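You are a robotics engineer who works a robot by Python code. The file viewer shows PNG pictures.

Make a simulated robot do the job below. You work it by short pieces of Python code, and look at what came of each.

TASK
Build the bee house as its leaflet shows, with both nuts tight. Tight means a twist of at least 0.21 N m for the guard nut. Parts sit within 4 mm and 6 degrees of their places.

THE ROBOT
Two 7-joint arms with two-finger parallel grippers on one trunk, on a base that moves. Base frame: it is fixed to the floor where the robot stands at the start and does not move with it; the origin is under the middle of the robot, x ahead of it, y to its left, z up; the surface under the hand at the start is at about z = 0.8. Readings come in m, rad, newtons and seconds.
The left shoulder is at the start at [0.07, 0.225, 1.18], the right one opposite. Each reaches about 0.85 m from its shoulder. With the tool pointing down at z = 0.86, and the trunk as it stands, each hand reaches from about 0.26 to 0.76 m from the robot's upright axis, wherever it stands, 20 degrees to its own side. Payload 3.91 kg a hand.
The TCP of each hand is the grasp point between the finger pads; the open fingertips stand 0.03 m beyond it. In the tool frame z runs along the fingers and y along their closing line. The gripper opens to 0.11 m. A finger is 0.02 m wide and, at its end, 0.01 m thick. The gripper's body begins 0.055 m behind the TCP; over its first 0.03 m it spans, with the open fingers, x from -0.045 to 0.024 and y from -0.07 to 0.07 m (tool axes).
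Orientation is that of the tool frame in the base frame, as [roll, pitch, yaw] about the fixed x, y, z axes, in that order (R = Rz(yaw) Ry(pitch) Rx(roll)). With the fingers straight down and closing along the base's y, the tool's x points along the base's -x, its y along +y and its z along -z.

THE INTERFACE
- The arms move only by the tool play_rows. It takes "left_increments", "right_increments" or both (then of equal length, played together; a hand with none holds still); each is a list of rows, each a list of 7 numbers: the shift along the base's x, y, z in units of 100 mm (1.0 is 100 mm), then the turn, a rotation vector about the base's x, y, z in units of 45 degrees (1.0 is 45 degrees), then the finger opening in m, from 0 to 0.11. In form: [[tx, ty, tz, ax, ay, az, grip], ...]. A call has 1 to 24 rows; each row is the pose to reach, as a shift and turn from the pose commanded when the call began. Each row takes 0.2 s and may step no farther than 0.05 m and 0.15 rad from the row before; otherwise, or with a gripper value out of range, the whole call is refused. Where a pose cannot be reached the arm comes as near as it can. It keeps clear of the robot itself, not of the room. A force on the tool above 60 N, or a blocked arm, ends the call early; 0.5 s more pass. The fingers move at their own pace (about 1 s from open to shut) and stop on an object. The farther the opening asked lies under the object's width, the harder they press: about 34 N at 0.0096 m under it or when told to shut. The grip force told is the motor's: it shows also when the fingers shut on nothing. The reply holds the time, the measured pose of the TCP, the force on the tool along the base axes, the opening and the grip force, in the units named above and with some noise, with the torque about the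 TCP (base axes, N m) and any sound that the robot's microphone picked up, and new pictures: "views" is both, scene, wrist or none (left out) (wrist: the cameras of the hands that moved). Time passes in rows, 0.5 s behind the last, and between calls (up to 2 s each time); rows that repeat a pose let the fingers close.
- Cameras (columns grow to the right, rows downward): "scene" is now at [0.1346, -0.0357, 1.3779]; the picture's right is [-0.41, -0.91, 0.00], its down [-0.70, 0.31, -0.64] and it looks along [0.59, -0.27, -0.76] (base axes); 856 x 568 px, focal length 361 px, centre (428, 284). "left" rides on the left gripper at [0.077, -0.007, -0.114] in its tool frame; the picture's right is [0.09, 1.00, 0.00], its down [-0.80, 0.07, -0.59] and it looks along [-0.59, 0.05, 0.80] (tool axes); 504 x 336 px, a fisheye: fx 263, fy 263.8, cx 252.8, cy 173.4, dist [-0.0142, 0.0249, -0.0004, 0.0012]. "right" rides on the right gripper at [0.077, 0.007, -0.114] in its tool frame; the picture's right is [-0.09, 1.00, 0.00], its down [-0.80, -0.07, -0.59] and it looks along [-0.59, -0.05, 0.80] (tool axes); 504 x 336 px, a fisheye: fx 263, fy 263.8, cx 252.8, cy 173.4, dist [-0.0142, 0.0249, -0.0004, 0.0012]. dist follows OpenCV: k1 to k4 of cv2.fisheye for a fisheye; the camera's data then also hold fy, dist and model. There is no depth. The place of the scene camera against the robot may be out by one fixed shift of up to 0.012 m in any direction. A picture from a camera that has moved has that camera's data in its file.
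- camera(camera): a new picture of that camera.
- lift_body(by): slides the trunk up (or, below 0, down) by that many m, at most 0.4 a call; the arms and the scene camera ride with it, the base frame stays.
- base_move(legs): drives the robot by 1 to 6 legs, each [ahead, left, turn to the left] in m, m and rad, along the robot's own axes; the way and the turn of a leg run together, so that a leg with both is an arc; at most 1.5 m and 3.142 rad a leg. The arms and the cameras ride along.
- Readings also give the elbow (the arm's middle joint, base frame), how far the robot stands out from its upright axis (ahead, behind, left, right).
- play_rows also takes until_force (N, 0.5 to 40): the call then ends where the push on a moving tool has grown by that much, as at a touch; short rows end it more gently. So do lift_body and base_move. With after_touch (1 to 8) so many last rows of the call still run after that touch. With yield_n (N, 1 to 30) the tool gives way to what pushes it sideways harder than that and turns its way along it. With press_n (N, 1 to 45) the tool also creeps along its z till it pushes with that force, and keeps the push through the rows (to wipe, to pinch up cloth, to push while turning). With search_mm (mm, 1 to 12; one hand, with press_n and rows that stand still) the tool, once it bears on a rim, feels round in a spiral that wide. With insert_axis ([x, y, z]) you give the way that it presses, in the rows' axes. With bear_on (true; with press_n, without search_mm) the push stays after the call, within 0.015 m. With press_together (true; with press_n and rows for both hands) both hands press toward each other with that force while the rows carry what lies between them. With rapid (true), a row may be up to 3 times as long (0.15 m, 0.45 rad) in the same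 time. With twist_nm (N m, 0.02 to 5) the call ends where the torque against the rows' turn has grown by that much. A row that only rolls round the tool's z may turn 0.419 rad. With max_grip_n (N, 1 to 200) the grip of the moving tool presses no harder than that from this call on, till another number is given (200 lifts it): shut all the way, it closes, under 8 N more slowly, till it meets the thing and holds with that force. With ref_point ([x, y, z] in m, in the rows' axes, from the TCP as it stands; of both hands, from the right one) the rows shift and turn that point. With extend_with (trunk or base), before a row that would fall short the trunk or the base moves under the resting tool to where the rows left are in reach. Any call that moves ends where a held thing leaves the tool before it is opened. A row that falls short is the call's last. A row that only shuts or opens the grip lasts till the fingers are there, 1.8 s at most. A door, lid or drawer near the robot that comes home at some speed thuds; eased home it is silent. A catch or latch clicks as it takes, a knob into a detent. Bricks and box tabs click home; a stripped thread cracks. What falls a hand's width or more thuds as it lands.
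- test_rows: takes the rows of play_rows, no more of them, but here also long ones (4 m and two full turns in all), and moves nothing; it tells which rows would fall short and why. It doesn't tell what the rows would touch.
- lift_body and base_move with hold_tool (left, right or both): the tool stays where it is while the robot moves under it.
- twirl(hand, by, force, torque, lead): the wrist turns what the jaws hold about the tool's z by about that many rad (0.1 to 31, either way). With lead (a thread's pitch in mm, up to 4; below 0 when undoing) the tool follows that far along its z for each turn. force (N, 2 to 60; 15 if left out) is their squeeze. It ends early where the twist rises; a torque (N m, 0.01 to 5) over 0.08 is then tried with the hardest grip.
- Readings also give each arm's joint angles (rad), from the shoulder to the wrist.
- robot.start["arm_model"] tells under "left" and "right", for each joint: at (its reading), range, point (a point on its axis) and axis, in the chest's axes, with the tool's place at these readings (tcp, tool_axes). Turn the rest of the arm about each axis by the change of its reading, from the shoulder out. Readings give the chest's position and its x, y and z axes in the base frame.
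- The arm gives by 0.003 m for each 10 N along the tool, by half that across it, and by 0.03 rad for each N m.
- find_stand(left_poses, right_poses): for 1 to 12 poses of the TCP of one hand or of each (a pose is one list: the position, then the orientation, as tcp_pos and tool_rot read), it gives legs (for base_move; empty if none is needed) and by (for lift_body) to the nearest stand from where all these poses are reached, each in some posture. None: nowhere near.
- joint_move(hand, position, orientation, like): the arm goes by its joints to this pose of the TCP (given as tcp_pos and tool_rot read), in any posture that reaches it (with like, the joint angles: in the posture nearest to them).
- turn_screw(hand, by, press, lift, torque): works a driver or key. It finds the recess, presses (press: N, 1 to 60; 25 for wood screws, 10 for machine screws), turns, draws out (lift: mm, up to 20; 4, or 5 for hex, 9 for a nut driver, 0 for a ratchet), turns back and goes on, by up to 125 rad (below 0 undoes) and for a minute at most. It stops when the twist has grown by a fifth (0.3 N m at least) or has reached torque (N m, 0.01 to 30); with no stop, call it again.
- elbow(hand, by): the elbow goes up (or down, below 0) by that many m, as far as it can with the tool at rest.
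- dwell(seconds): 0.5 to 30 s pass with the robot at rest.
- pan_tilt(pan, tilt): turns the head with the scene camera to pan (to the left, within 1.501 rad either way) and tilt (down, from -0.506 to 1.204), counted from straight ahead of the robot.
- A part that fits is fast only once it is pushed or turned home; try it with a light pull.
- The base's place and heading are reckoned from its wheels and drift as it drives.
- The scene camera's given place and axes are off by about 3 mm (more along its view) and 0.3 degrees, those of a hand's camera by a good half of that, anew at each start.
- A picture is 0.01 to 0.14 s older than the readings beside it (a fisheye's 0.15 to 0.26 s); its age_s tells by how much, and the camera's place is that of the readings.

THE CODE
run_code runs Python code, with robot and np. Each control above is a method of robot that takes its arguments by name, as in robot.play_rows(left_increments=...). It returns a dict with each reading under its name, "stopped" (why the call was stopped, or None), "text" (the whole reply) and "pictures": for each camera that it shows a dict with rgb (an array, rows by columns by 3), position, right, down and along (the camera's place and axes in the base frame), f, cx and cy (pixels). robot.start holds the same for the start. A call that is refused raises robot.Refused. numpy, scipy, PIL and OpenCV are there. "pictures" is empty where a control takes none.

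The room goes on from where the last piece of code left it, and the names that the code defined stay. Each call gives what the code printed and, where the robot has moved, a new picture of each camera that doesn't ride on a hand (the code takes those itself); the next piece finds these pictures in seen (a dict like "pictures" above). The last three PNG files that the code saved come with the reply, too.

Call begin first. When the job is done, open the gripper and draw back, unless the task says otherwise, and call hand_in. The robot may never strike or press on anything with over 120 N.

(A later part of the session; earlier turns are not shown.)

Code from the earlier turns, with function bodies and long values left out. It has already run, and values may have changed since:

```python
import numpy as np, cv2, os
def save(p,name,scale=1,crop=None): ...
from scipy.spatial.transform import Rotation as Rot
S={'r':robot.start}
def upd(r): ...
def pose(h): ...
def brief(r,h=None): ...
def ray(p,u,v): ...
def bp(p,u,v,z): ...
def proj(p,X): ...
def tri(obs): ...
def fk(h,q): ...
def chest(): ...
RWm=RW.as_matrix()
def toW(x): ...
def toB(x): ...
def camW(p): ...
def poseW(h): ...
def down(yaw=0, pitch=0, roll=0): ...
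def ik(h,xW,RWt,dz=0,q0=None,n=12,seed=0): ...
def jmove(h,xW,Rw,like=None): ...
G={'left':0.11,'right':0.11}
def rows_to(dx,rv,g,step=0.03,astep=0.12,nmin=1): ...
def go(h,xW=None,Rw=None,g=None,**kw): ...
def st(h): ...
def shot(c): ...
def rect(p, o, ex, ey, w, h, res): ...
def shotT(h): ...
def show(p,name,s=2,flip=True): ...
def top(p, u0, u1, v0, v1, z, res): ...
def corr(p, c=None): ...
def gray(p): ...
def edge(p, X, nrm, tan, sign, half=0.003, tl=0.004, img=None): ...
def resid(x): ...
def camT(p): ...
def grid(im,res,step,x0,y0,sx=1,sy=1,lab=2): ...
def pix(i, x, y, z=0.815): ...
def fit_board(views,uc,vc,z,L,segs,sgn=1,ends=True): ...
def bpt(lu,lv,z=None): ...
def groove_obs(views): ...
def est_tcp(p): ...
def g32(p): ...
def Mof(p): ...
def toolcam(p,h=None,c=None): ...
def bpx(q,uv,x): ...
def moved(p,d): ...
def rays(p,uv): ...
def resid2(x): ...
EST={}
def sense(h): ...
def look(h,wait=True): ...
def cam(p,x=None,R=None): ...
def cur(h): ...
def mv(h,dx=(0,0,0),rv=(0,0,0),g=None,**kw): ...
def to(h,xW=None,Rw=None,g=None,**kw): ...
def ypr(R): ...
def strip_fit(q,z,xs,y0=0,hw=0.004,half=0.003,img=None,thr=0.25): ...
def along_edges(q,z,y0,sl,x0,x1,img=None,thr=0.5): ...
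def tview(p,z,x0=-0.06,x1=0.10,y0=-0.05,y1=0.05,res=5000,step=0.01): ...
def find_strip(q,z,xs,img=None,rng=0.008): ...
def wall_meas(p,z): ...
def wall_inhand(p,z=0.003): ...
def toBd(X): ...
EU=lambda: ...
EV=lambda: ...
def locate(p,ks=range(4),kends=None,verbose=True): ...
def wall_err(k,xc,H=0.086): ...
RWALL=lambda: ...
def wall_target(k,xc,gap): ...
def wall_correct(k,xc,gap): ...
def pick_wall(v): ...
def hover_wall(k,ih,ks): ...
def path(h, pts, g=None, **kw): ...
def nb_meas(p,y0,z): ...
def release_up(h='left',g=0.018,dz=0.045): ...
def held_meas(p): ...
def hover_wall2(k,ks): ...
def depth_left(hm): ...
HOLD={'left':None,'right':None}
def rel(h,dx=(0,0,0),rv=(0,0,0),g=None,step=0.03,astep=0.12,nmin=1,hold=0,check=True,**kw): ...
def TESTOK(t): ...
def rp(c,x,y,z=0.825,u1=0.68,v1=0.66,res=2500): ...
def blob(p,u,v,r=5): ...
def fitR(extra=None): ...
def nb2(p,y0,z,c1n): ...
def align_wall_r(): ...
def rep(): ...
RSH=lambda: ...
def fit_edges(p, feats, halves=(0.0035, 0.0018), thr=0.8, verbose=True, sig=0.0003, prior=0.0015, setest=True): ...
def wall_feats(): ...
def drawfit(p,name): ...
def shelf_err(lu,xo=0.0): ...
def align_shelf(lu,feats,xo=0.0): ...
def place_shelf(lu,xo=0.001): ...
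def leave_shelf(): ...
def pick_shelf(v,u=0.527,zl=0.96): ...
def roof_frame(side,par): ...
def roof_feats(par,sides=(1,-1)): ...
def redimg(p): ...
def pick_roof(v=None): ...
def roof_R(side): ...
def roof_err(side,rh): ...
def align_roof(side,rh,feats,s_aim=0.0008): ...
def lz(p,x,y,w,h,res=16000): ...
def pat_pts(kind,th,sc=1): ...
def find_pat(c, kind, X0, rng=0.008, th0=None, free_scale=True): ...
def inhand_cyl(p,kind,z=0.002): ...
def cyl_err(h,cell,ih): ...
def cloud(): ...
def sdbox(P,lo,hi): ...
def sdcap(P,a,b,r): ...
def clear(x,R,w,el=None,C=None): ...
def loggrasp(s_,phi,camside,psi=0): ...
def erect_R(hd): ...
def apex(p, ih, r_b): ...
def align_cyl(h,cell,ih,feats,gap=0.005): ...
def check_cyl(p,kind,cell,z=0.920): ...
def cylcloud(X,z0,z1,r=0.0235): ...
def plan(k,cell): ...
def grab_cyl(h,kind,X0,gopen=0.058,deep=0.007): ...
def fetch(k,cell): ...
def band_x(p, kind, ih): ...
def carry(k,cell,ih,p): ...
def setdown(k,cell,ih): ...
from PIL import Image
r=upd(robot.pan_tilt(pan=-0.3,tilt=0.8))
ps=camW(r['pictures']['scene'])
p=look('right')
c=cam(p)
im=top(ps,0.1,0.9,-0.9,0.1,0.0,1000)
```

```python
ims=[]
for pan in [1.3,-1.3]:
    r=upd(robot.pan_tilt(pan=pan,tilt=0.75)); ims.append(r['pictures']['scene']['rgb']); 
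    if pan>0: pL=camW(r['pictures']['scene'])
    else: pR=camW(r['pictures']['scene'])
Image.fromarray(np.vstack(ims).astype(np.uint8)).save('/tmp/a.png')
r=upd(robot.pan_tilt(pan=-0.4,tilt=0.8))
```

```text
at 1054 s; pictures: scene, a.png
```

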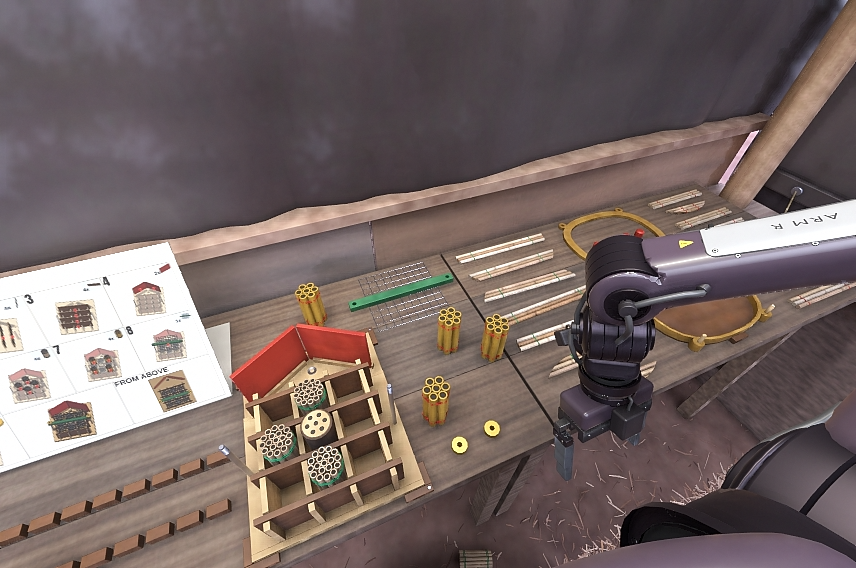

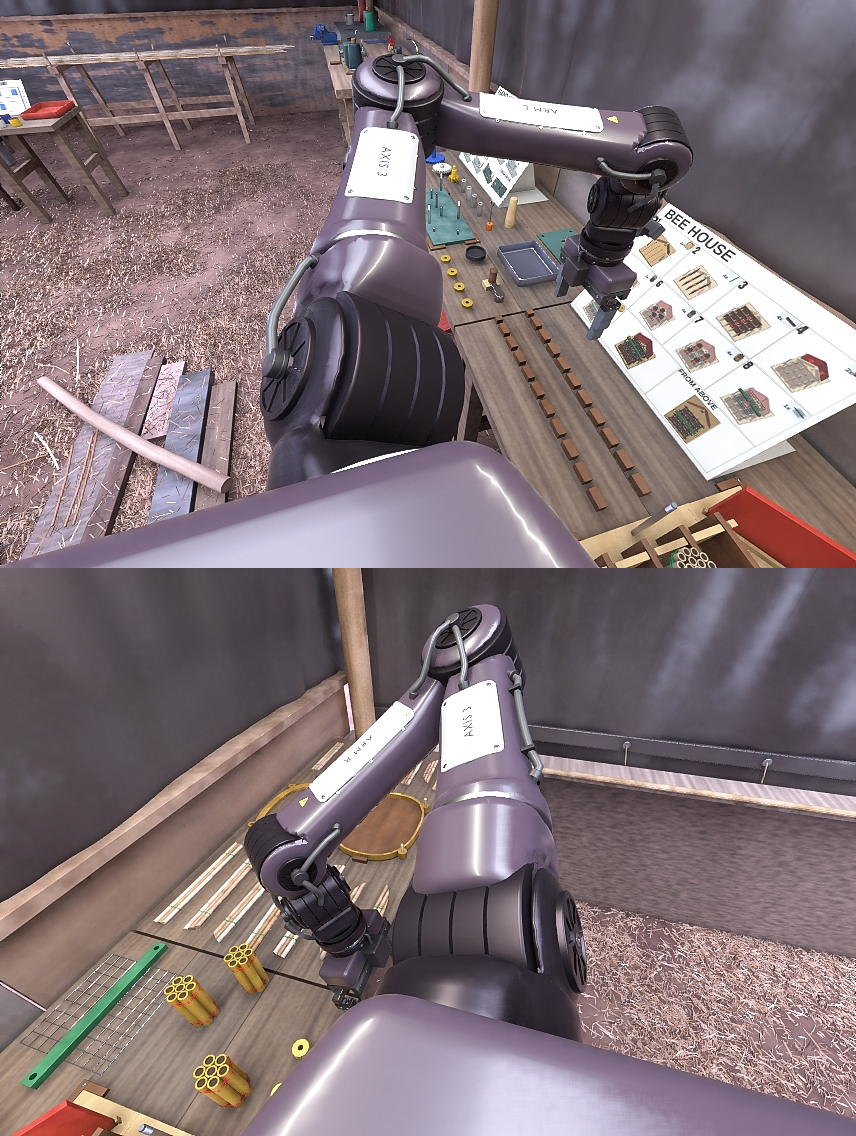

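```python
r=upd(robot.base_move(legs=[[-0.11,0,0]])); EST['left']=EST['right']=None; print(r['stopped'],r['robot x, y, heading'],toW([*r['robot x, y, heading'][:2],0]))
st('left'); st('right')
r=to('left',[0.30,0.44,1.03],down(180),step=0.025); st('left')
r=to('left',[0.16,0.46,1.03],down(180),step=0.025); st('left'); print(toW(r['left_elbow']),toW(r['right_elbow']),r['stands out'])
for yaw in [71,251]:
  for dz in [-0.55,-0.62,-0.7]:
    o=ik('right',[0.305,-0.315,0.03],down(yaw),dz=dz,q0=np.array(r['right_joint angles']),n=8)
    print(yaw,dz,[(round(a,2),np.round(b,2).tolist(),np.round(e,2).tolist()) for a,b,e in o[:3]])
```

```text
None [0.0078, -0.2509, -0.301] [-0.0397701  -0.06817235  0.        ]
left W [0.3913 0.3607 1.02  ] rpy [-2.1000e-01  1.1000e-01 -1.7989e+02] F [ 0.3 -0.4 -1.1] T [-0.03 -0.03  0.02] w 0.0902 gf 0.1 q [ 2.42  1.24 -2.49  1.77 -1.42  0.22 -1.14] 
right W [ 0.1788 -0.4005  0.9302] rpy [ 3.0000e-02 -1.9880e+01 -1.7971e+02] F [ 0.1  0.3 -0.6] T [0.   0.02 0.04] w 0.1096 gf 0.1 q [-0.49  1.93  0.05  2.37 -1.24  0.17 -0.71] 
Traceback (most recent call last):
  File "code101", line 3, in <module>
    r=to('left',[0.30,0.44,1.03],down(180),step=0.025); st('left')
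  File "code20", line 31, in to
    return mv(h,np.zeros(3) if xW is None else np.array(xW,float)-x,np.zeros(3) if Rw is None else (Rw*R.inv()).as_rotvec(),g,**kw)
  File "code20", line 25, in mv
    x,R=cur(h); r=rel(h,dx,rv,g,**kw); x=x+np.array(dx); R=Rot.from_rotvec(rv)*R; xm,Rm=poseW(h)
                  ~~~^^^^^^^^^^^^^^^^
  File "code35", line 8, in rel
    if 'short' in t['text'] and not TESTOK(t): raise RuntimeError('test_rows: '+t['text'])
                                               ^^^^^^^^^^^^^^^^^^^^^^^^^^^^^^^^^^^^^^^^^^^
RuntimeError: test_rows: left hand would fall short: row 2, 3, 4, 5, 6, 7 (row 2: joint 3, 5 at its end (1 is at the shoulder); short by 0.013 m and 0.0 rad; another posture of the arm reaches the last pose; with extend_with the robot looks for a place from which the rows are in reach)
at 1056 s; pictures: scene
```

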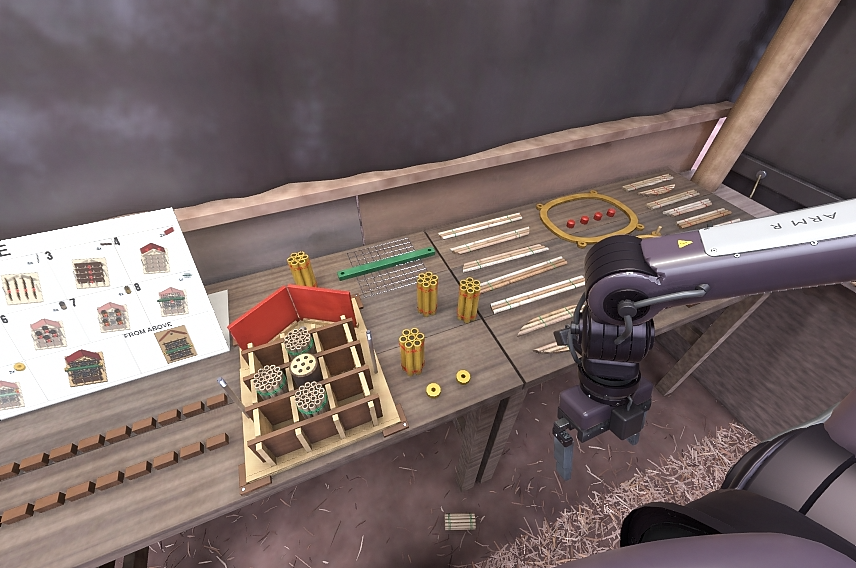

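```python
ps=shot('scene'); save(ps,'/tmp/s.png',8,crop=(420,490,500,550))
im=top(ps,0.2,0.42,-0.44,-0.2,0.03,4000)
Image.fromarray(grid(im,4000,0.01,-0.2,0.42,-1,-1,2)).save('/tmp/b.png')
def tst(h,x,R):
    x0,R0_=cur(h); dx=np.array(x)-x0; rv=(R*R0_.inv()).as_rotvec()
    rows=rows_to(dx,rv,G[h],max(0.02,np.linalg.norm(dx)/23.5),max(0.08,np.linalg.norm(rv)/23.5))
    return robot.test_rows(**{h+'_increments':[[float(a) for a in x] for x in rows]})['text'][:200]
for x,R in [([0.2,0.36,1.02],down(180,20)),([0.2,0.36,1.02],down(180,-20)),([0.2,0.3,0.96],down(180,20)),([0.2,0.25,0.96],down(180,0)),([0.2,0.45,0.96],down(180,0,20)),([0.2,0.45,0.96],down(180,0,-20))]:
    print(x,np.round(ypr(R)),tst('left',x,R))
r=S['r']
o=ik('left',[0.16,0.46,1.03],down(180),n=10); print([(round(a,2),np.round(b,2).tolist(),np.round(e,2).tolist()) for a,b,e in o[:4]])
for yaw in [71,251]:
  for dz in [-0.55,-0.62,-0.7]:
    o=ik('right',[0.305,-0.315,0.03],down(yaw),dz=dz,q0=np.array(r['right_joint angles']),n=8)
    print(yaw,dz,[(round(a,2),np.round(b,2).tolist(),np.round(e,2).tolist()) for a,b,e in o[:3]])
```

```text
[0.2, 0.36, 1.02] [  0. -20. 180.] left hand would fall short: row 2, 3, 4, 5, 6, 7, 8, 9, 10 (row 2: joint 3, 5 at its end (1 is at the shoulder); short by 0.016 m and 0.035 rad; another posture of the arm reaches the last pose; with 
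[0.2, 0.36, 1.02] [  0.  20. 180.] left hand would fall short: row 2, 3, 4, 5, 6, 7, 8, 9, 10 (row 2: joint 3, 5 at its end (1 is at the shoulder); short by 0.016 m and 0.035 rad; another posture of the arm reaches the last pose; with 
[0.2, 0.3, 0.96] [  0. -20. 180.] left hand would fall short: row 3, 4, 5, 6, 7, 8, 9, 10, 11 (row 3: joint 3, 5 at its end (1 is at the shoulder); short by 0.018 m and 0.035 rad; another posture of the arm reaches the last pose; with
[0.2, 0.25, 0.96] [  0.   0. 180.] left hand would fall short: row 3, 4, 5, 6, 7, 8, 9, 10, 11, 12 (row 3: joint 3, 5 at its end (1 is at the shoulder); short by 0.007 m and 0.0 rad; the last pose is in reach with the trunk moved by 0.
[0.2, 0.45, 0.96] [ 20.   0. 180.] left hand would fall short: row 2, 3, 4, 5, 6, 7, 8, 9, 10, 11 (row 2: joint 3, 5 at its end (1 is at the shoulder); short by 0.011 m and 0.017 rad; another posture of the arm reaches the last pose; w
[0.2, 0.45, 0.96] [-20.   0. 180.] left hand would fall short: row 2, 3, 4, 5, 6, 7, 8, 9, 10, 11 (row 2: joint 3, 5 at its end (1 is at the shoulder); short by 0.013 m and 0.017 rad; another posture of the arm reaches the last pose; w
[(np.float64(0.33), [2.26, 0.14, 1.73, 2.18, 0.95, 0.41, -0.83], [0.25, 0.22, 1.43]), (np.float64(0.21), [0.7, 2.36, -1.06, 2.17, -1.09, 0.37, -1.51], [-0.1, 0.38, 1.41])]
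71 -0.55 [(np.float64(0.77), [0.03, 0.49, -0.53, 1.21, -0.69, -0.85, -0.11], [0.05, -0.42, 0.43]), (np.float64(0.73), [0.41, 0.68, -1.22, 1.2, -0.73, -0.54, 0.44], [0.13, -0.47, 0.48]), (np.float64(0.72), [0.28, 0.64, -0.99, 1.2, -0.74, -0.64, 0.28], [0.1, -0.46, 0.46])]
71 -0.62 [(np.float64(0.59), [-0.16, 0.36, -0.14, 1.5, -0.87, -1.14, -0.21], [0.0, -0.39, 0.35]), (np.float64(0.57), [0.51, 0.84, -1.28, 1.49, -0.89, -0.57, 0.67], [0.14, -0.5, 0.44]), (np.float64(0.51), [0.27, 0.78, -0.92, 1.48, -0.96, -0.71, 0.49], [0.1, -0.49, 0.41])]
71 -0.7 [(np.float64(0.42), [0.78, 0.98, -1.48, 1.76, -1.05, -0.51, 0.95], [0.16, -0.53, 0.42]), (np.float64(0.37), [-0.29, -0.03, 0.2, 1.82, -0.6, -1.52, -0.84], [-0.04, -0.29, 0.26])]
251 -0.55 [(np.float64(0.57), [0.67, 0.69, -1.67, 1.21, -0.66, -0.38, -2.43], [0.18, -0.47, 0.51]), (np.float64(0.45), [-0.18, 0.05, 0.03, 1.28, -0.13, -1.1, 2.0], [-0.01, -0.31, 0.4]), (np.float64(0.02), [1.07, -0.39, 2.44, 1.25, 0.46, -0.17, -0.65], [0.27, -0.19, 0.55])]
251 -0.62 [(np.float64(0.67), [0.79, 0.84, -1.68, 1.51, -0.8, -0.45, -2.29], [0.18, -0.5, 0.48]), (np.float64(0.41), [-0.27, 0.01, 0.07, 1.58, -0.11, -1.3, 1.94], [-0.04, -0.3, 0.33])]
251 -0.7 [(np.float64(0.48), [0.93, 0.98, -1.68, 1.77, -0.99, -0.46, -2.13], [0.17, -0.53, 0.44]), (np.float64(0.39), [-0.29, -0.02, -0.05, 1.82, 0.63, -1.52, 1.31], [-0.04, -0.29, 0.25])]
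at 1056 s; pictures: scene, s.png, b.png
```

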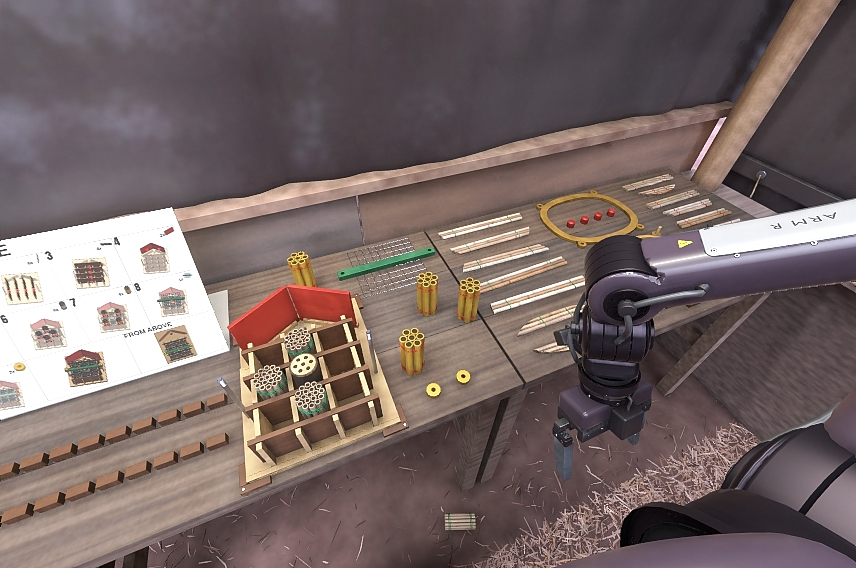

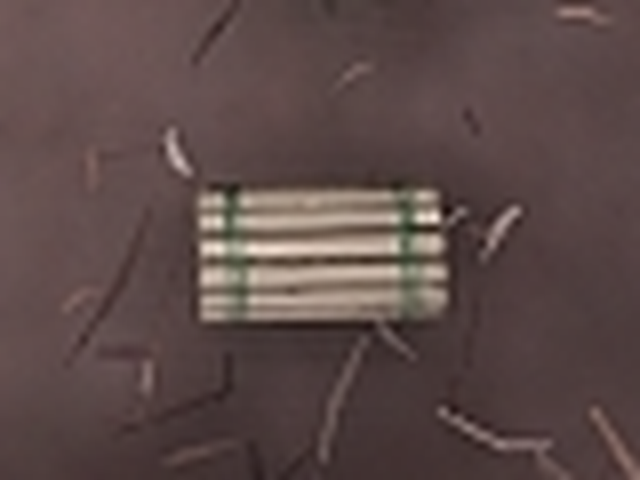

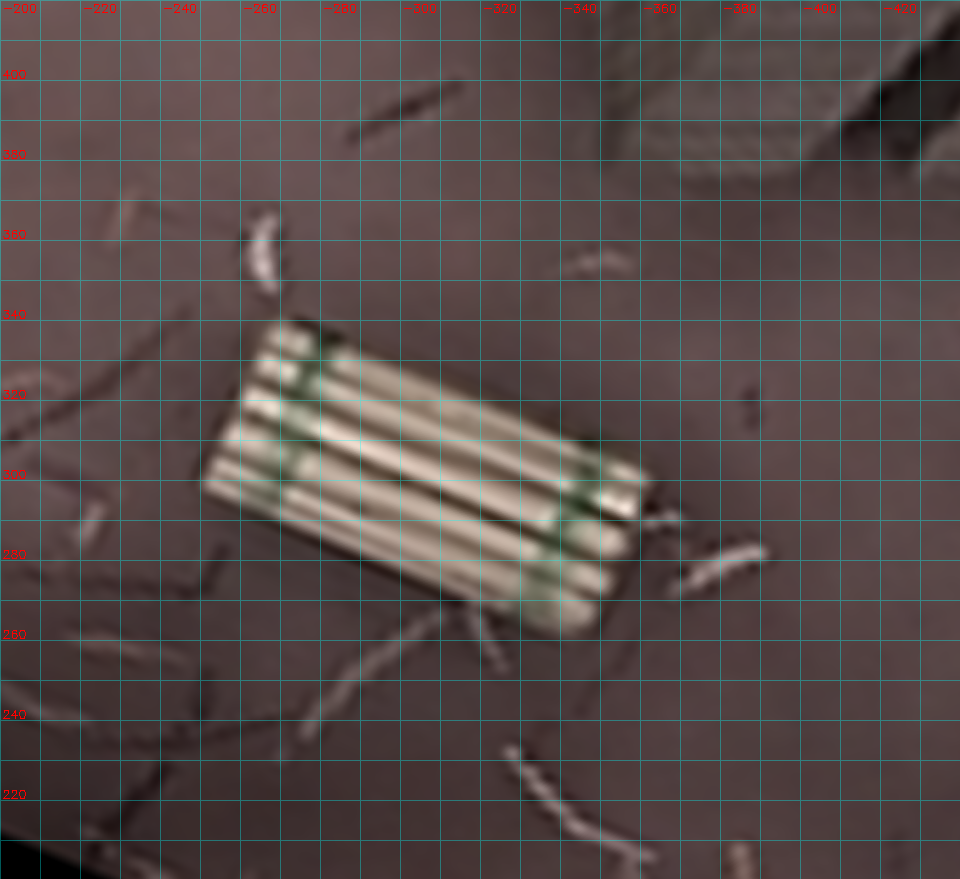

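```python
def jpath(h,q0,q1,n=8):
    c,Rc=chest()
    for s in np.linspace(0,1,n+1):
        x,R,pts=fk(h,np.array(q0)*(1-s)+np.array(q1)*s); print(round(s,2),np.round(toW(Rc@x+c),3),'z',np.round(RWm.T@Rc@R[:,2],2),'elb',np.round(toW(Rc@pts[3]+c),2),'wr',np.round(toW(Rc@pts[4]+c),2))
QL_good=np.array(S['r']['left_joint angles'])
jpath('left',QL_good,[0.7,2.36,-1.06,2.17,-1.09,0.37,-1.51])
r=to('right',[0.16,-0.42,0.88],down(180),step=0.02); st('right')
r=to('right',[0.16,-0.42,0.84],down(120),step=0.02); st('right')
r=to('right',[0.18,-0.38,0.82],down(68.4),step=0.02); st('right'); print(toW(r['right_elbow']))
```

```text
0.0 [0.386 0.363 1.022] z [ 0.01  0.   -1.  ] elb [0.11 0.44 1.32] wr [0.38 0.35 1.29]
0.12 [0.363 0.333 0.981] z [-0.01 -0.16 -0.99] elb [0.09 0.45 1.28] wr [0.36 0.36 1.24]
0.25 [0.336 0.321 0.955] z [-0.01 -0.29 -0.96] elb [0.06 0.46 1.25] wr [0.33 0.38 1.21]
0.38 [0.305 0.326 0.941] z [ 0.02 -0.36 -0.93] elb [0.02 0.46 1.24] wr [0.3  0.4  1.19]
0.5 [0.272 0.345 0.937] z [ 0.05 -0.38 -0.92] elb [-0.02  0.45  1.24] wr [0.25 0.43 1.19]
0.62 [0.238 0.374 0.945] z [ 0.08 -0.34 -0.94] elb [-0.06  0.45  1.27] wr [0.21 0.44 1.2 ]
0.75 [0.205 0.407 0.964] z [ 0.08 -0.26 -0.96] elb [-0.09  0.43  1.31] wr [0.18 0.45 1.22]
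0.88 [0.177 0.437 0.994] z [ 0.06 -0.14 -0.99] elb [-0.1   0.41  1.35] wr [0.16 0.45 1.26]
1.0 [0.16  0.46  1.031] z [-0. -0. -1.] elb [-0.1   0.38  1.41] wr [0.16 0.43 1.29]
right W [ 0.1601 -0.4186  0.8798] rpy [ 2.6000e-01 -1.1000e-01  1.7971e+02] F [-0.1  0.2 -0.6] T [ 0.   -0.01  0.02] w 0.1096 gf 0.0 q [-0.07  2.03 -0.78  2.49 -0.65 -0.28 -0.96] 
right W [ 0.1581 -0.4214  0.84  ] rpy [-9.0000e-02 -1.7000e-01  1.1972e+02] F [-0.6 -0.7  0.7] T [-0.01 -0.03  0.02] w 0.1096 gf 0.0 q [-0.05  1.85 -0.87  2.38 -0.67 -0.37 -0.02] 
right W [ 0.1799 -0.3804  0.8202] rpy [ 0.15  0.17 68.16] F [-0.7 -0.1  0.2] T [-0.04 -0.   -0.03] w 0.1096 gf 0.0 q [-0.    1.56 -0.78  2.33 -0.95 -0.52  0.98] 
[ 0.04136159 -0.59412324  1.2291    ]
at 1061 s; pictures: scene
```

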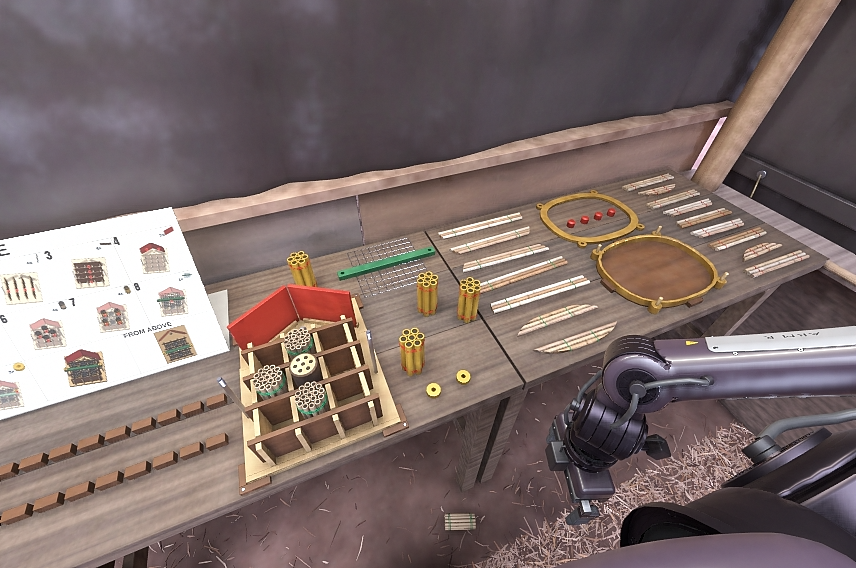

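```python
r=jmove('left',[0.16,0.46,1.03],down(180),like=[0.7,2.36,-1.06,2.17,-1.09,0.37,-1.51]); EST['left']=None; st('left'); print(toW(r['left_elbow']),r['stands out'])
assert not r['stopped']
r=upd(robot.lift_body(by=-0.2)); EST['left']=EST['right']=None; print(r['stopped'],r['chest position']); st('left'); st('right')
r=upd(robot.pan_tilt(pan=-0.3,tilt=0.8))
p=look('right'); save(p,'/tmp/r.png',2)
p=look('left'); save(p,'/tmp/l.png',2)
```

```text
left W [0.1608 0.4607 1.0312] rpy [ 3.8000e-01 -1.7000e-01 -1.7989e+02] F [-0.3 -0.7  0. ] T [-0.04 -0.    0.01] w 0.0902 gf 0.0 q [ 0.71  2.37 -1.08  2.17 -1.08  0.37 -1.52] 
[-0.0958851   0.37675204  1.4088    ] [0.306, 0.265, 0.589, 0.593]
None [0.0073, -0.2488, 1.0516]
left W [0.1592 0.4609 0.8318] rpy [ 9.0000e-02  0.0000e+00 -1.7983e+02] F [-0.4  0.2  0.1] T [-0.02  0.   -0.02] w 0.0902 gf 0.1 q [ 0.71  2.37 -1.08  2.17 -1.08  0.37 -1.52] 
right W [ 0.1778 -0.3807  0.6211] rpy [ 0.15  0.17 68.39] F [ 0.3 -0.1 -0.6] T [ 0.01 -0.02 -0.03] w 0.1096 gf 0.1 q [ 0.06  1.55 -0.85  2.32 -0.95 -0.52  0.96]
at 1070 s; pictures: scene, r.png, l.png
```

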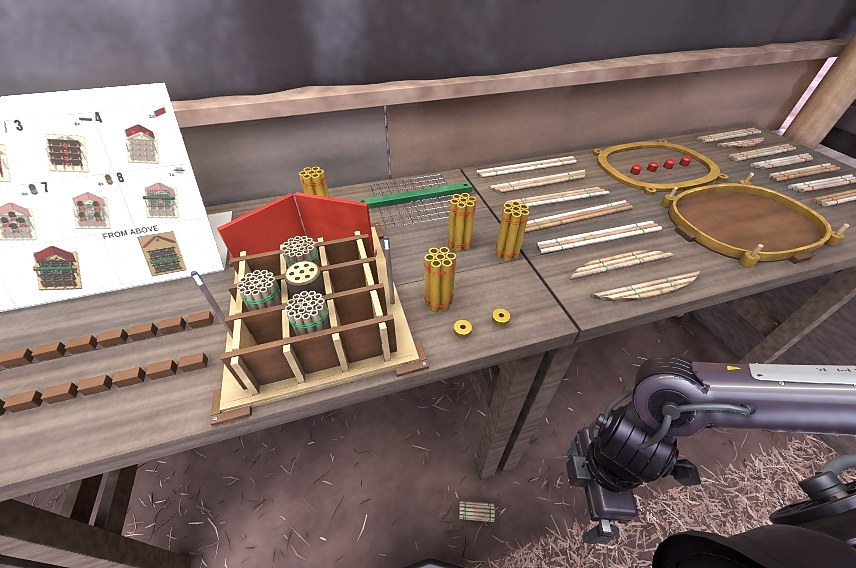

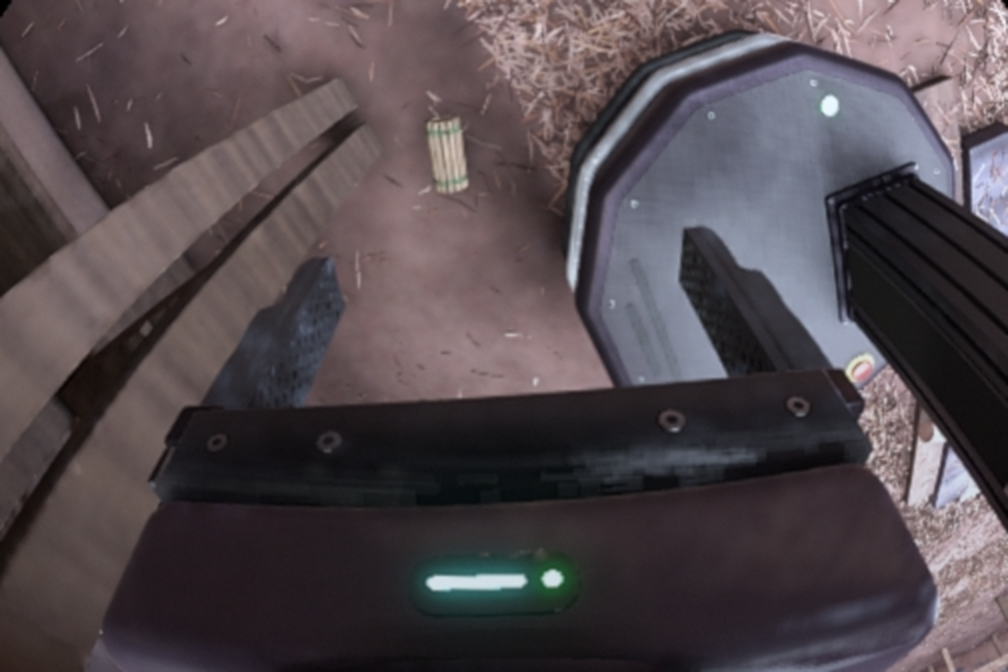

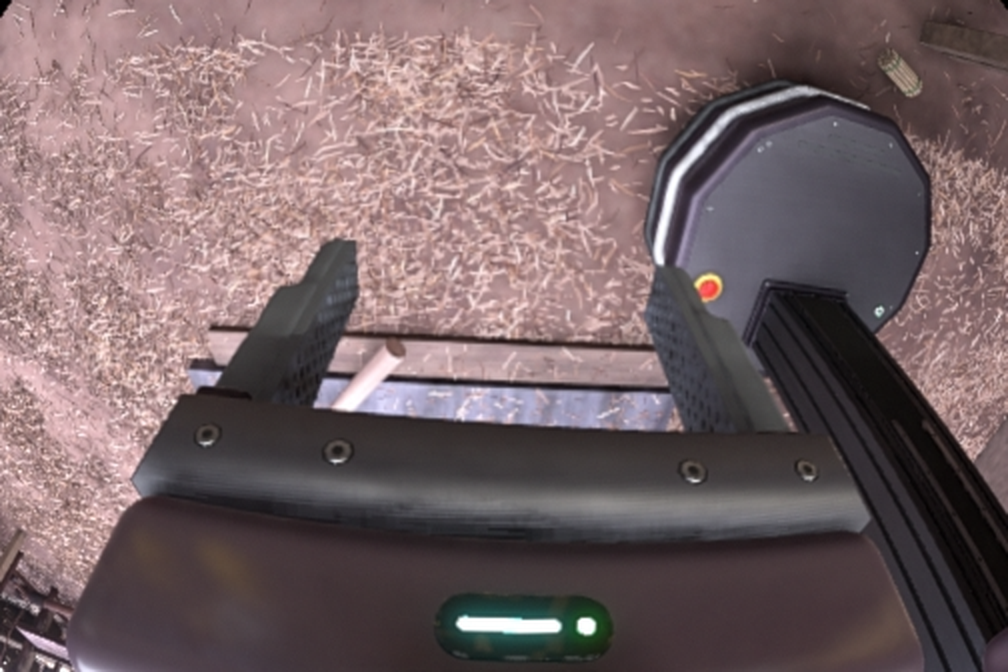

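```python
r=to('right',[0.22,-0.38,0.62],down(68.4),g=0.09,step=0.02)
r=upd(robot.lift_body(by=-0.38)); EST['left']=EST['right']=None; print(r['stopped'],r['chest position']); st('left'); st('right')
p=look('right'); save(p,'/tmp/r.png',2); c=cam(p)
im=top(c,0.2,0.42,-0.44,-0.2,0.03,4000)
Image.fromarray(grid(im,4000,0.01,-0.2,0.42,-1,-1,2)).save('/tmp/b.png')
```

```text
None [0.0075, -0.2502, 0.6693]
left W [0.159  0.4601 0.4519] rpy [ 3.0000e-02  0.0000e+00 -1.7983e+02] F [ 0.9 -0.   0.1] T [-0.01  0.02  0.01] w 0.0902 gf 0.1 q [ 0.7   2.37 -1.08  2.17 -1.08  0.37 -1.52] 
right W [ 0.2221 -0.3804  0.2419] rpy [-0.09 -0.23 68.39] F [-0.2  0.4  0.3] T [-0.   -0.03 -0.01] w 0.0897 gf 0.0 q [ 0.08  1.42 -0.71  2.22 -1.13 -0.49  0.98]
at 1077 s; pictures: scene, r.png, b.png
```

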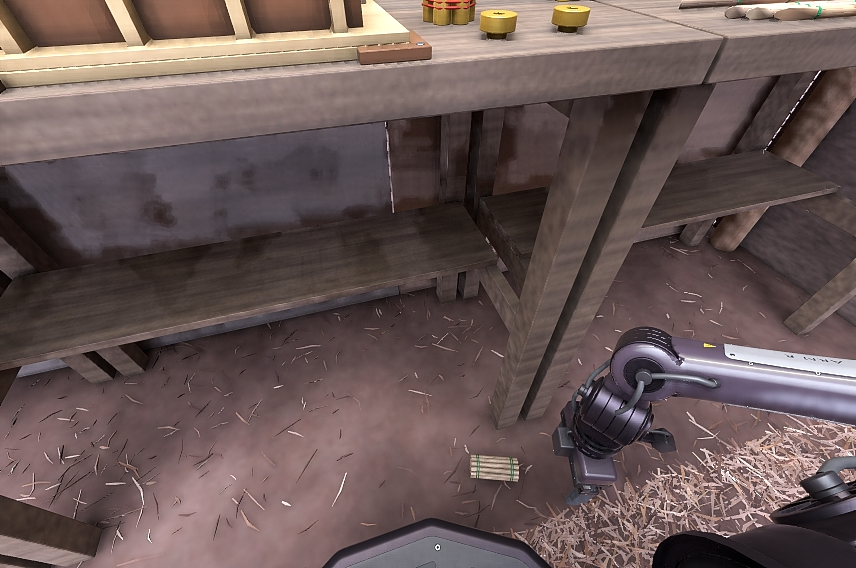

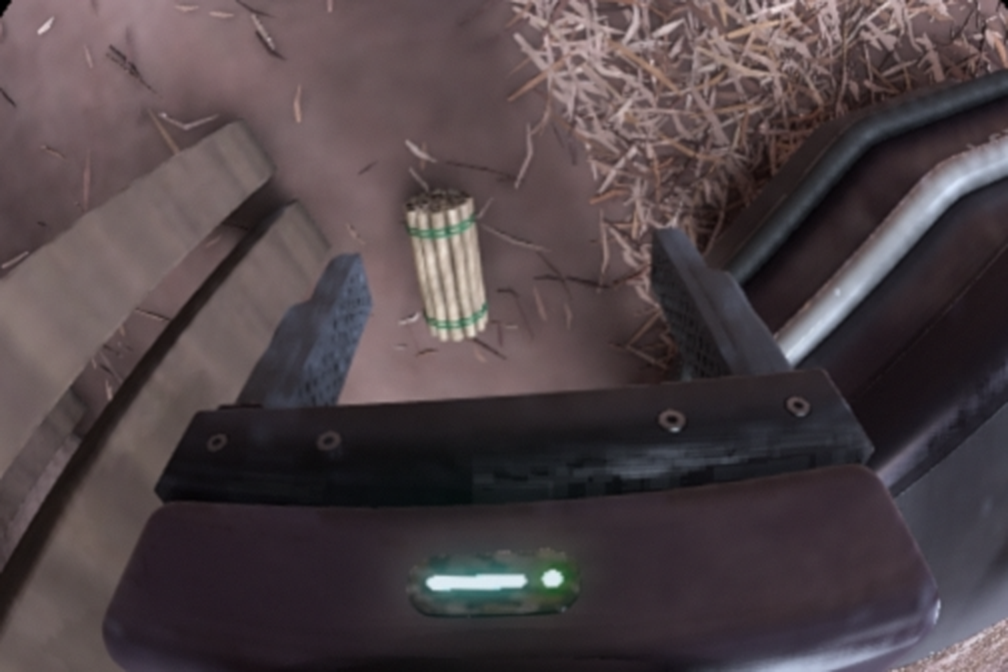

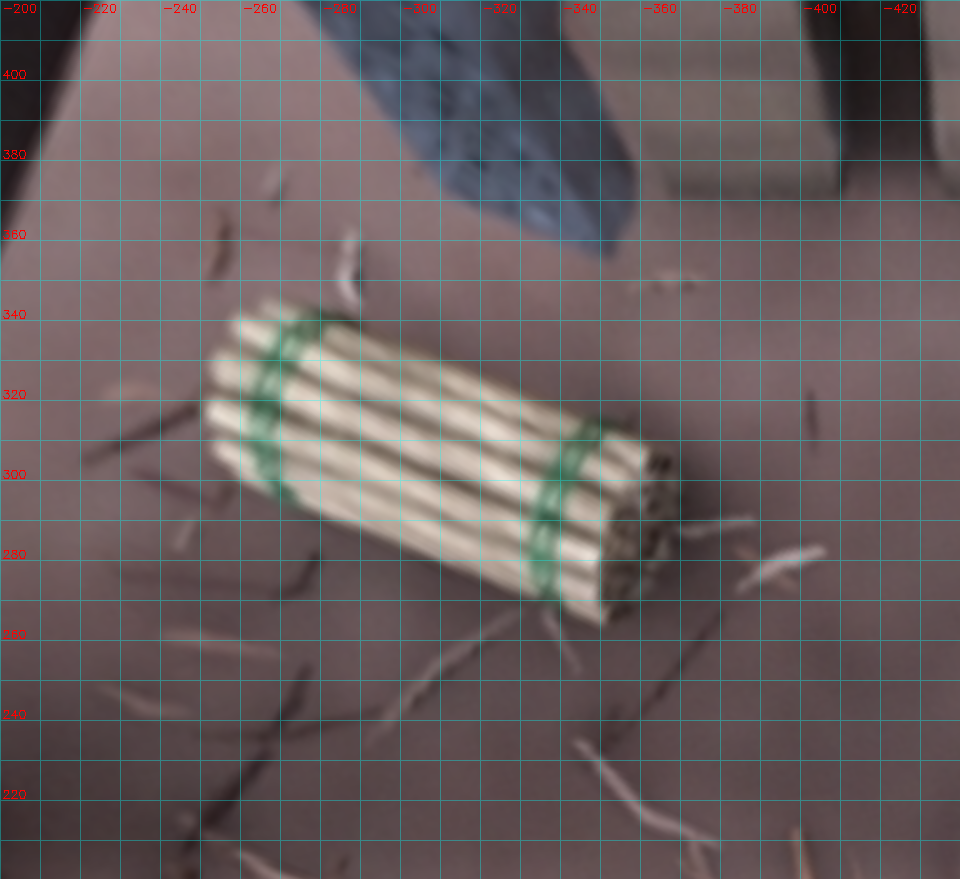

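```python
r=to('right',[0.265,-0.37,0.13],down(68.4),g=0.075,step=0.012,until_force=5); st('right'); assert not r['stopped']
p=look('right'); save(p,'/tmp/r.png',5,crop=(150,20,350,220)); c=cam(p); pA=p
r=to('right',[0.29,-0.305,0.11],down(68.4),step=0.012,until_force=5); st('right'); assert not r['stopped']
p=look('right'); c=cam(p)
im=top(c,0.2,0.42,-0.44,-0.2,0.0235,4000)
Image.fromarray(grid(im,4000,0.01,-0.2,0.42,-1,-1,2)).save('/tmp/b.png')
```

```text
right W [ 0.2675 -0.3653  0.1299] rpy [-3.000e-02 -2.300e-01  6.839e+01] F [0.5 0.5 0.1] T [-0.01 -0.03  0.  ] w 0.075 gf 0.0 q [ 0.14  1.06 -0.82  1.79 -1.02 -0.63  0.66] 
right W [ 0.2872 -0.308   0.1099] rpy [-0.09  0.17 68.62] F [-0.5  0.9 -0.4] T [-0.    0.01 -0.02] w 0.075 gf 0.1 q [ 0.22  0.85 -0.87  1.67 -1.08 -0.75  0.68]
at 1087 s; pictures: scene, r.png, b.png
```

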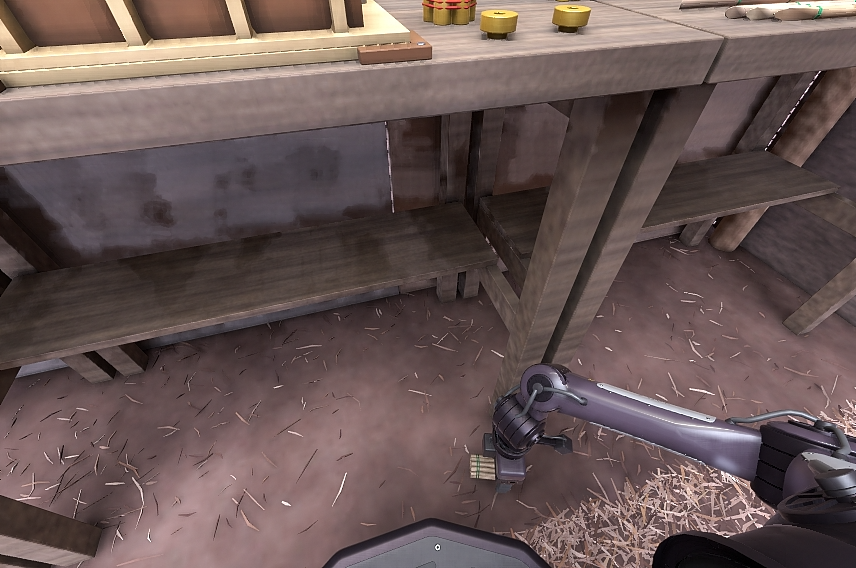

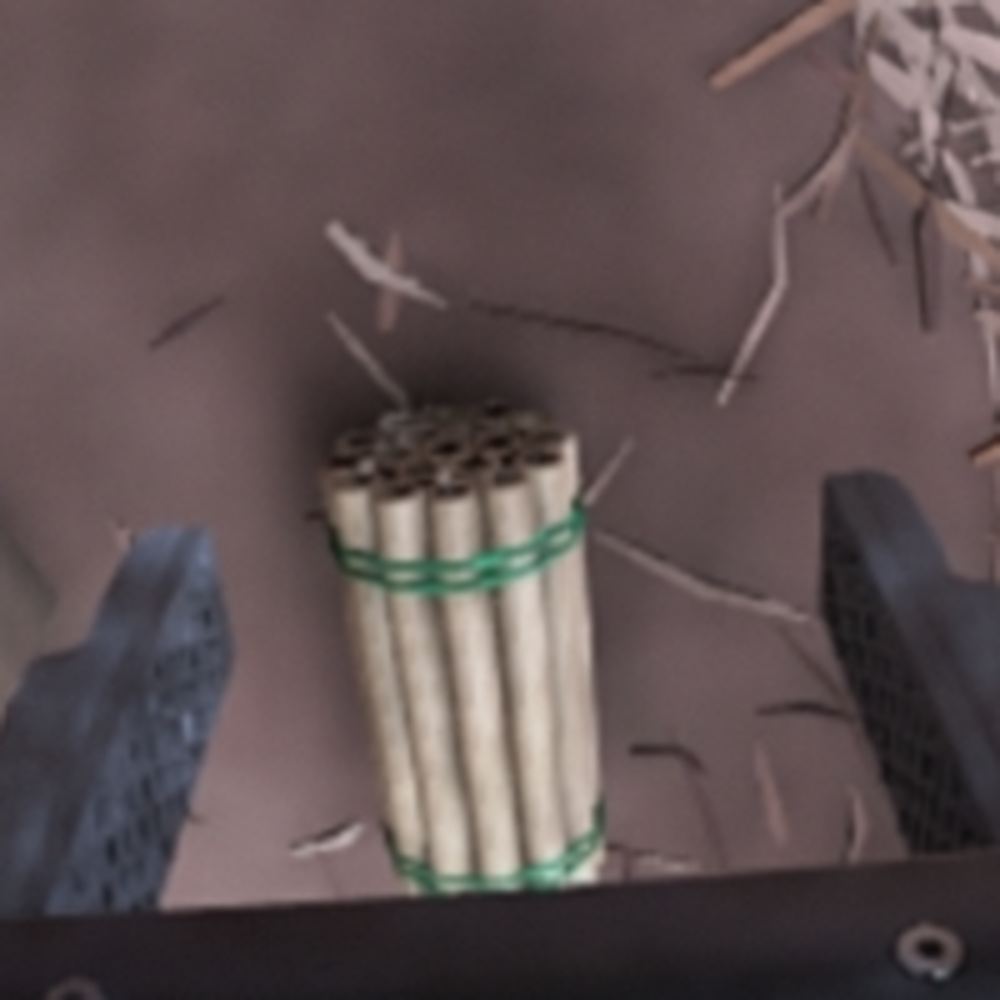

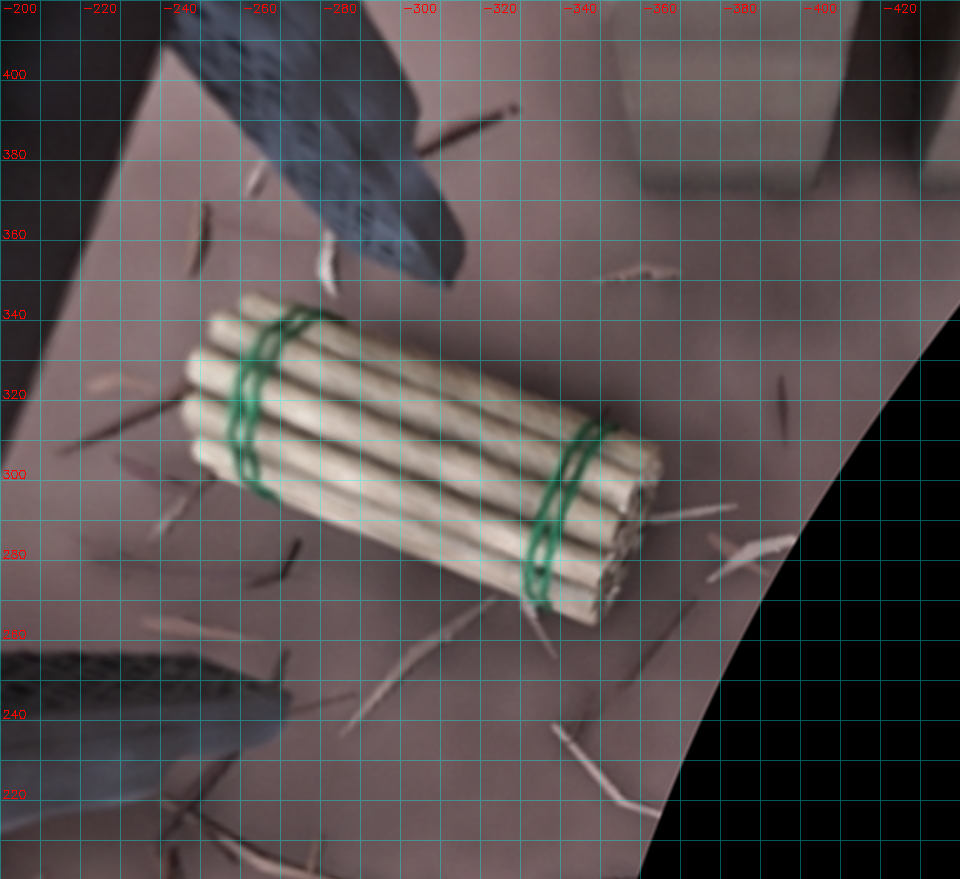

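```python
a_=np.array([np.cos(np.radians(68.1)),np.sin(np.radians(68.1)),0]); Xb=np.array([0.3045,-0.3095,0.0235])-a_*0.0
Rg=Rot.from_rotvec(a_*np.radians(-5))*down(68.1); zt=Rg.apply([0,0,1])
r=to('right',Xb-zt*0.065,Rg,g=0.066,step=0.008,until_force=4); st('right'); assert not r['stopped']
p=look('right'); c=cam(p); save(p,'/tmp/r.png',2.5)
im=top(c,0.24,0.38,-0.40,-0.22,0.0235,5000)
Image.fromarray(grid(im,5000,0.01,-0.22,0.38,-1,-1,2)).save('/tmp/b.png'); print(p['xe'])
```

```text
right W [ 0.2978 -0.3065  0.0886] rpy [-4.67  0.29 68.16] F [ 0.6 -1.   0.1] T [ 0.01 -0.05  0.01] w 0.066 gf 0.2 q [ 0.22  0.83 -0.92  1.63 -0.88 -0.81  0.57] 
[ 0.29916066 -0.30759412  0.08820243]
at 1089 s; pictures: scene, r.png, b.png
```

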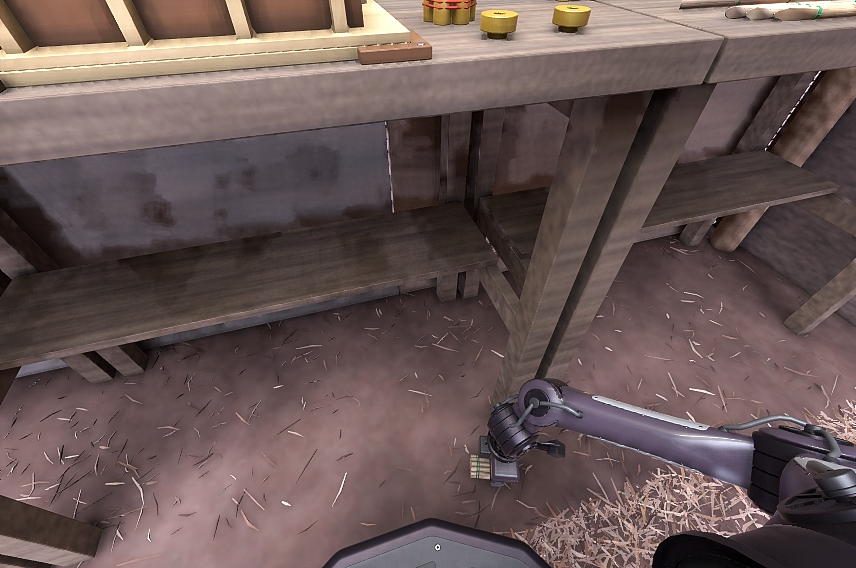

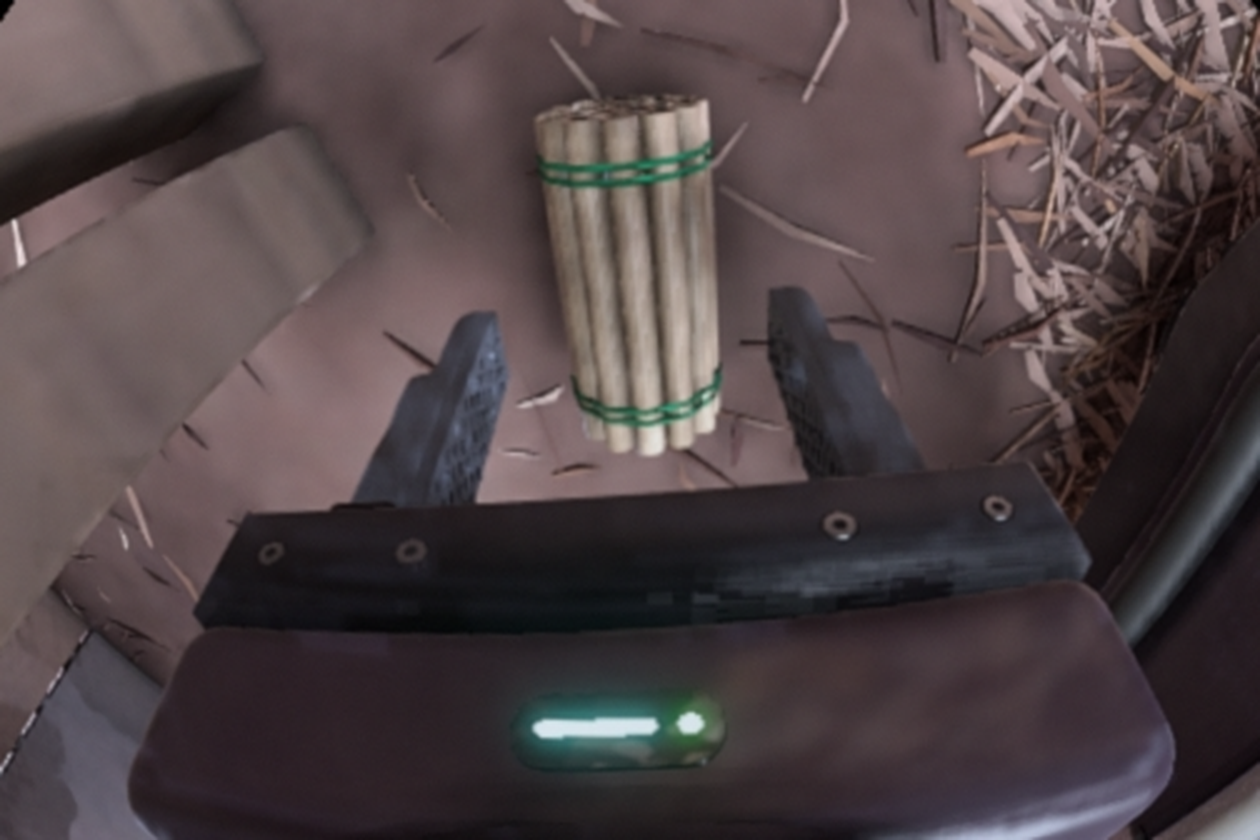

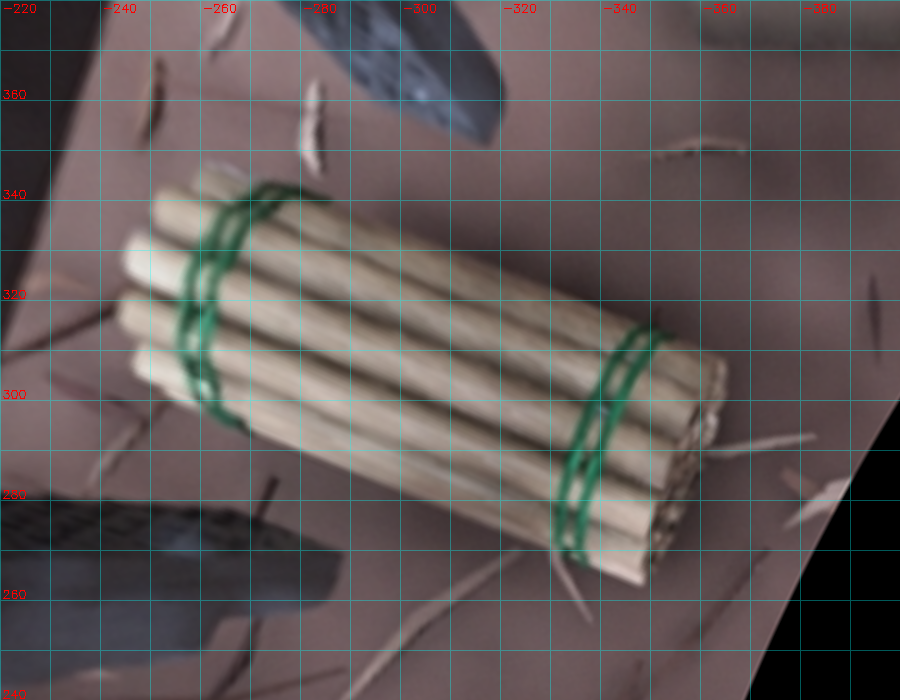

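```python
r=to('right',Xb-zt*0.0075,Rg,step=0.004,until_force=3); st('right'); print(r['stopped'])
if r['stopped']: mv('right',[0,0,0.002])
r=mv('right',g=0.0,hold=7); st('right'); HOLD['right']=r['right_grip_width']; assert 0.04<HOLD['right']<0.05
r=mv('right',[0,0,0.012],step=0.003,until_force=6); st('right')
p=look('right'); save(p,'/tmp/r.png',2.5); pB=p
```

```text
right W [ 0.3053 -0.3069  0.0337] rpy [-4.85  0.11 68.33] F [0.8 0.  1. ] T [0.01 0.06 0.02] w 0.066 gf 0.3 q [ 0.24  0.73 -1.    1.41 -0.7  -0.74  0.4 ] STOP: stopped in row 15 (right hand): the force on the tool changed by as much as was asked; the commanded pose now lies on the row's line, as far along as the tool got
stopped in row 15 (right hand): the force on the tool changed by as much as was asked; the commanded pose now lies on the row's line, as far along as the tool got
right W [ 0.3064 -0.3086  0.0361] rpy [-4.62  0.   68.27] F [0.5 0.9 0.3] T [-0.    0.04 -0.02] w 0.0455 gf 34.2 q [ 0.23  0.74 -1.    1.42 -0.7  -0.74  0.41] 
right W [ 0.304  -0.3103  0.0476] rpy [-4.790e+00 -6.000e-02  6.816e+01] F [-0.2 -0.9 -0.6] T [0.01 0.   0.02] w 0.0455 gf 33.8 q [ 0.23  0.76 -0.98  1.47 -0.74 -0.76  0.44]
at 1097 s; pictures: scene, r.png
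```

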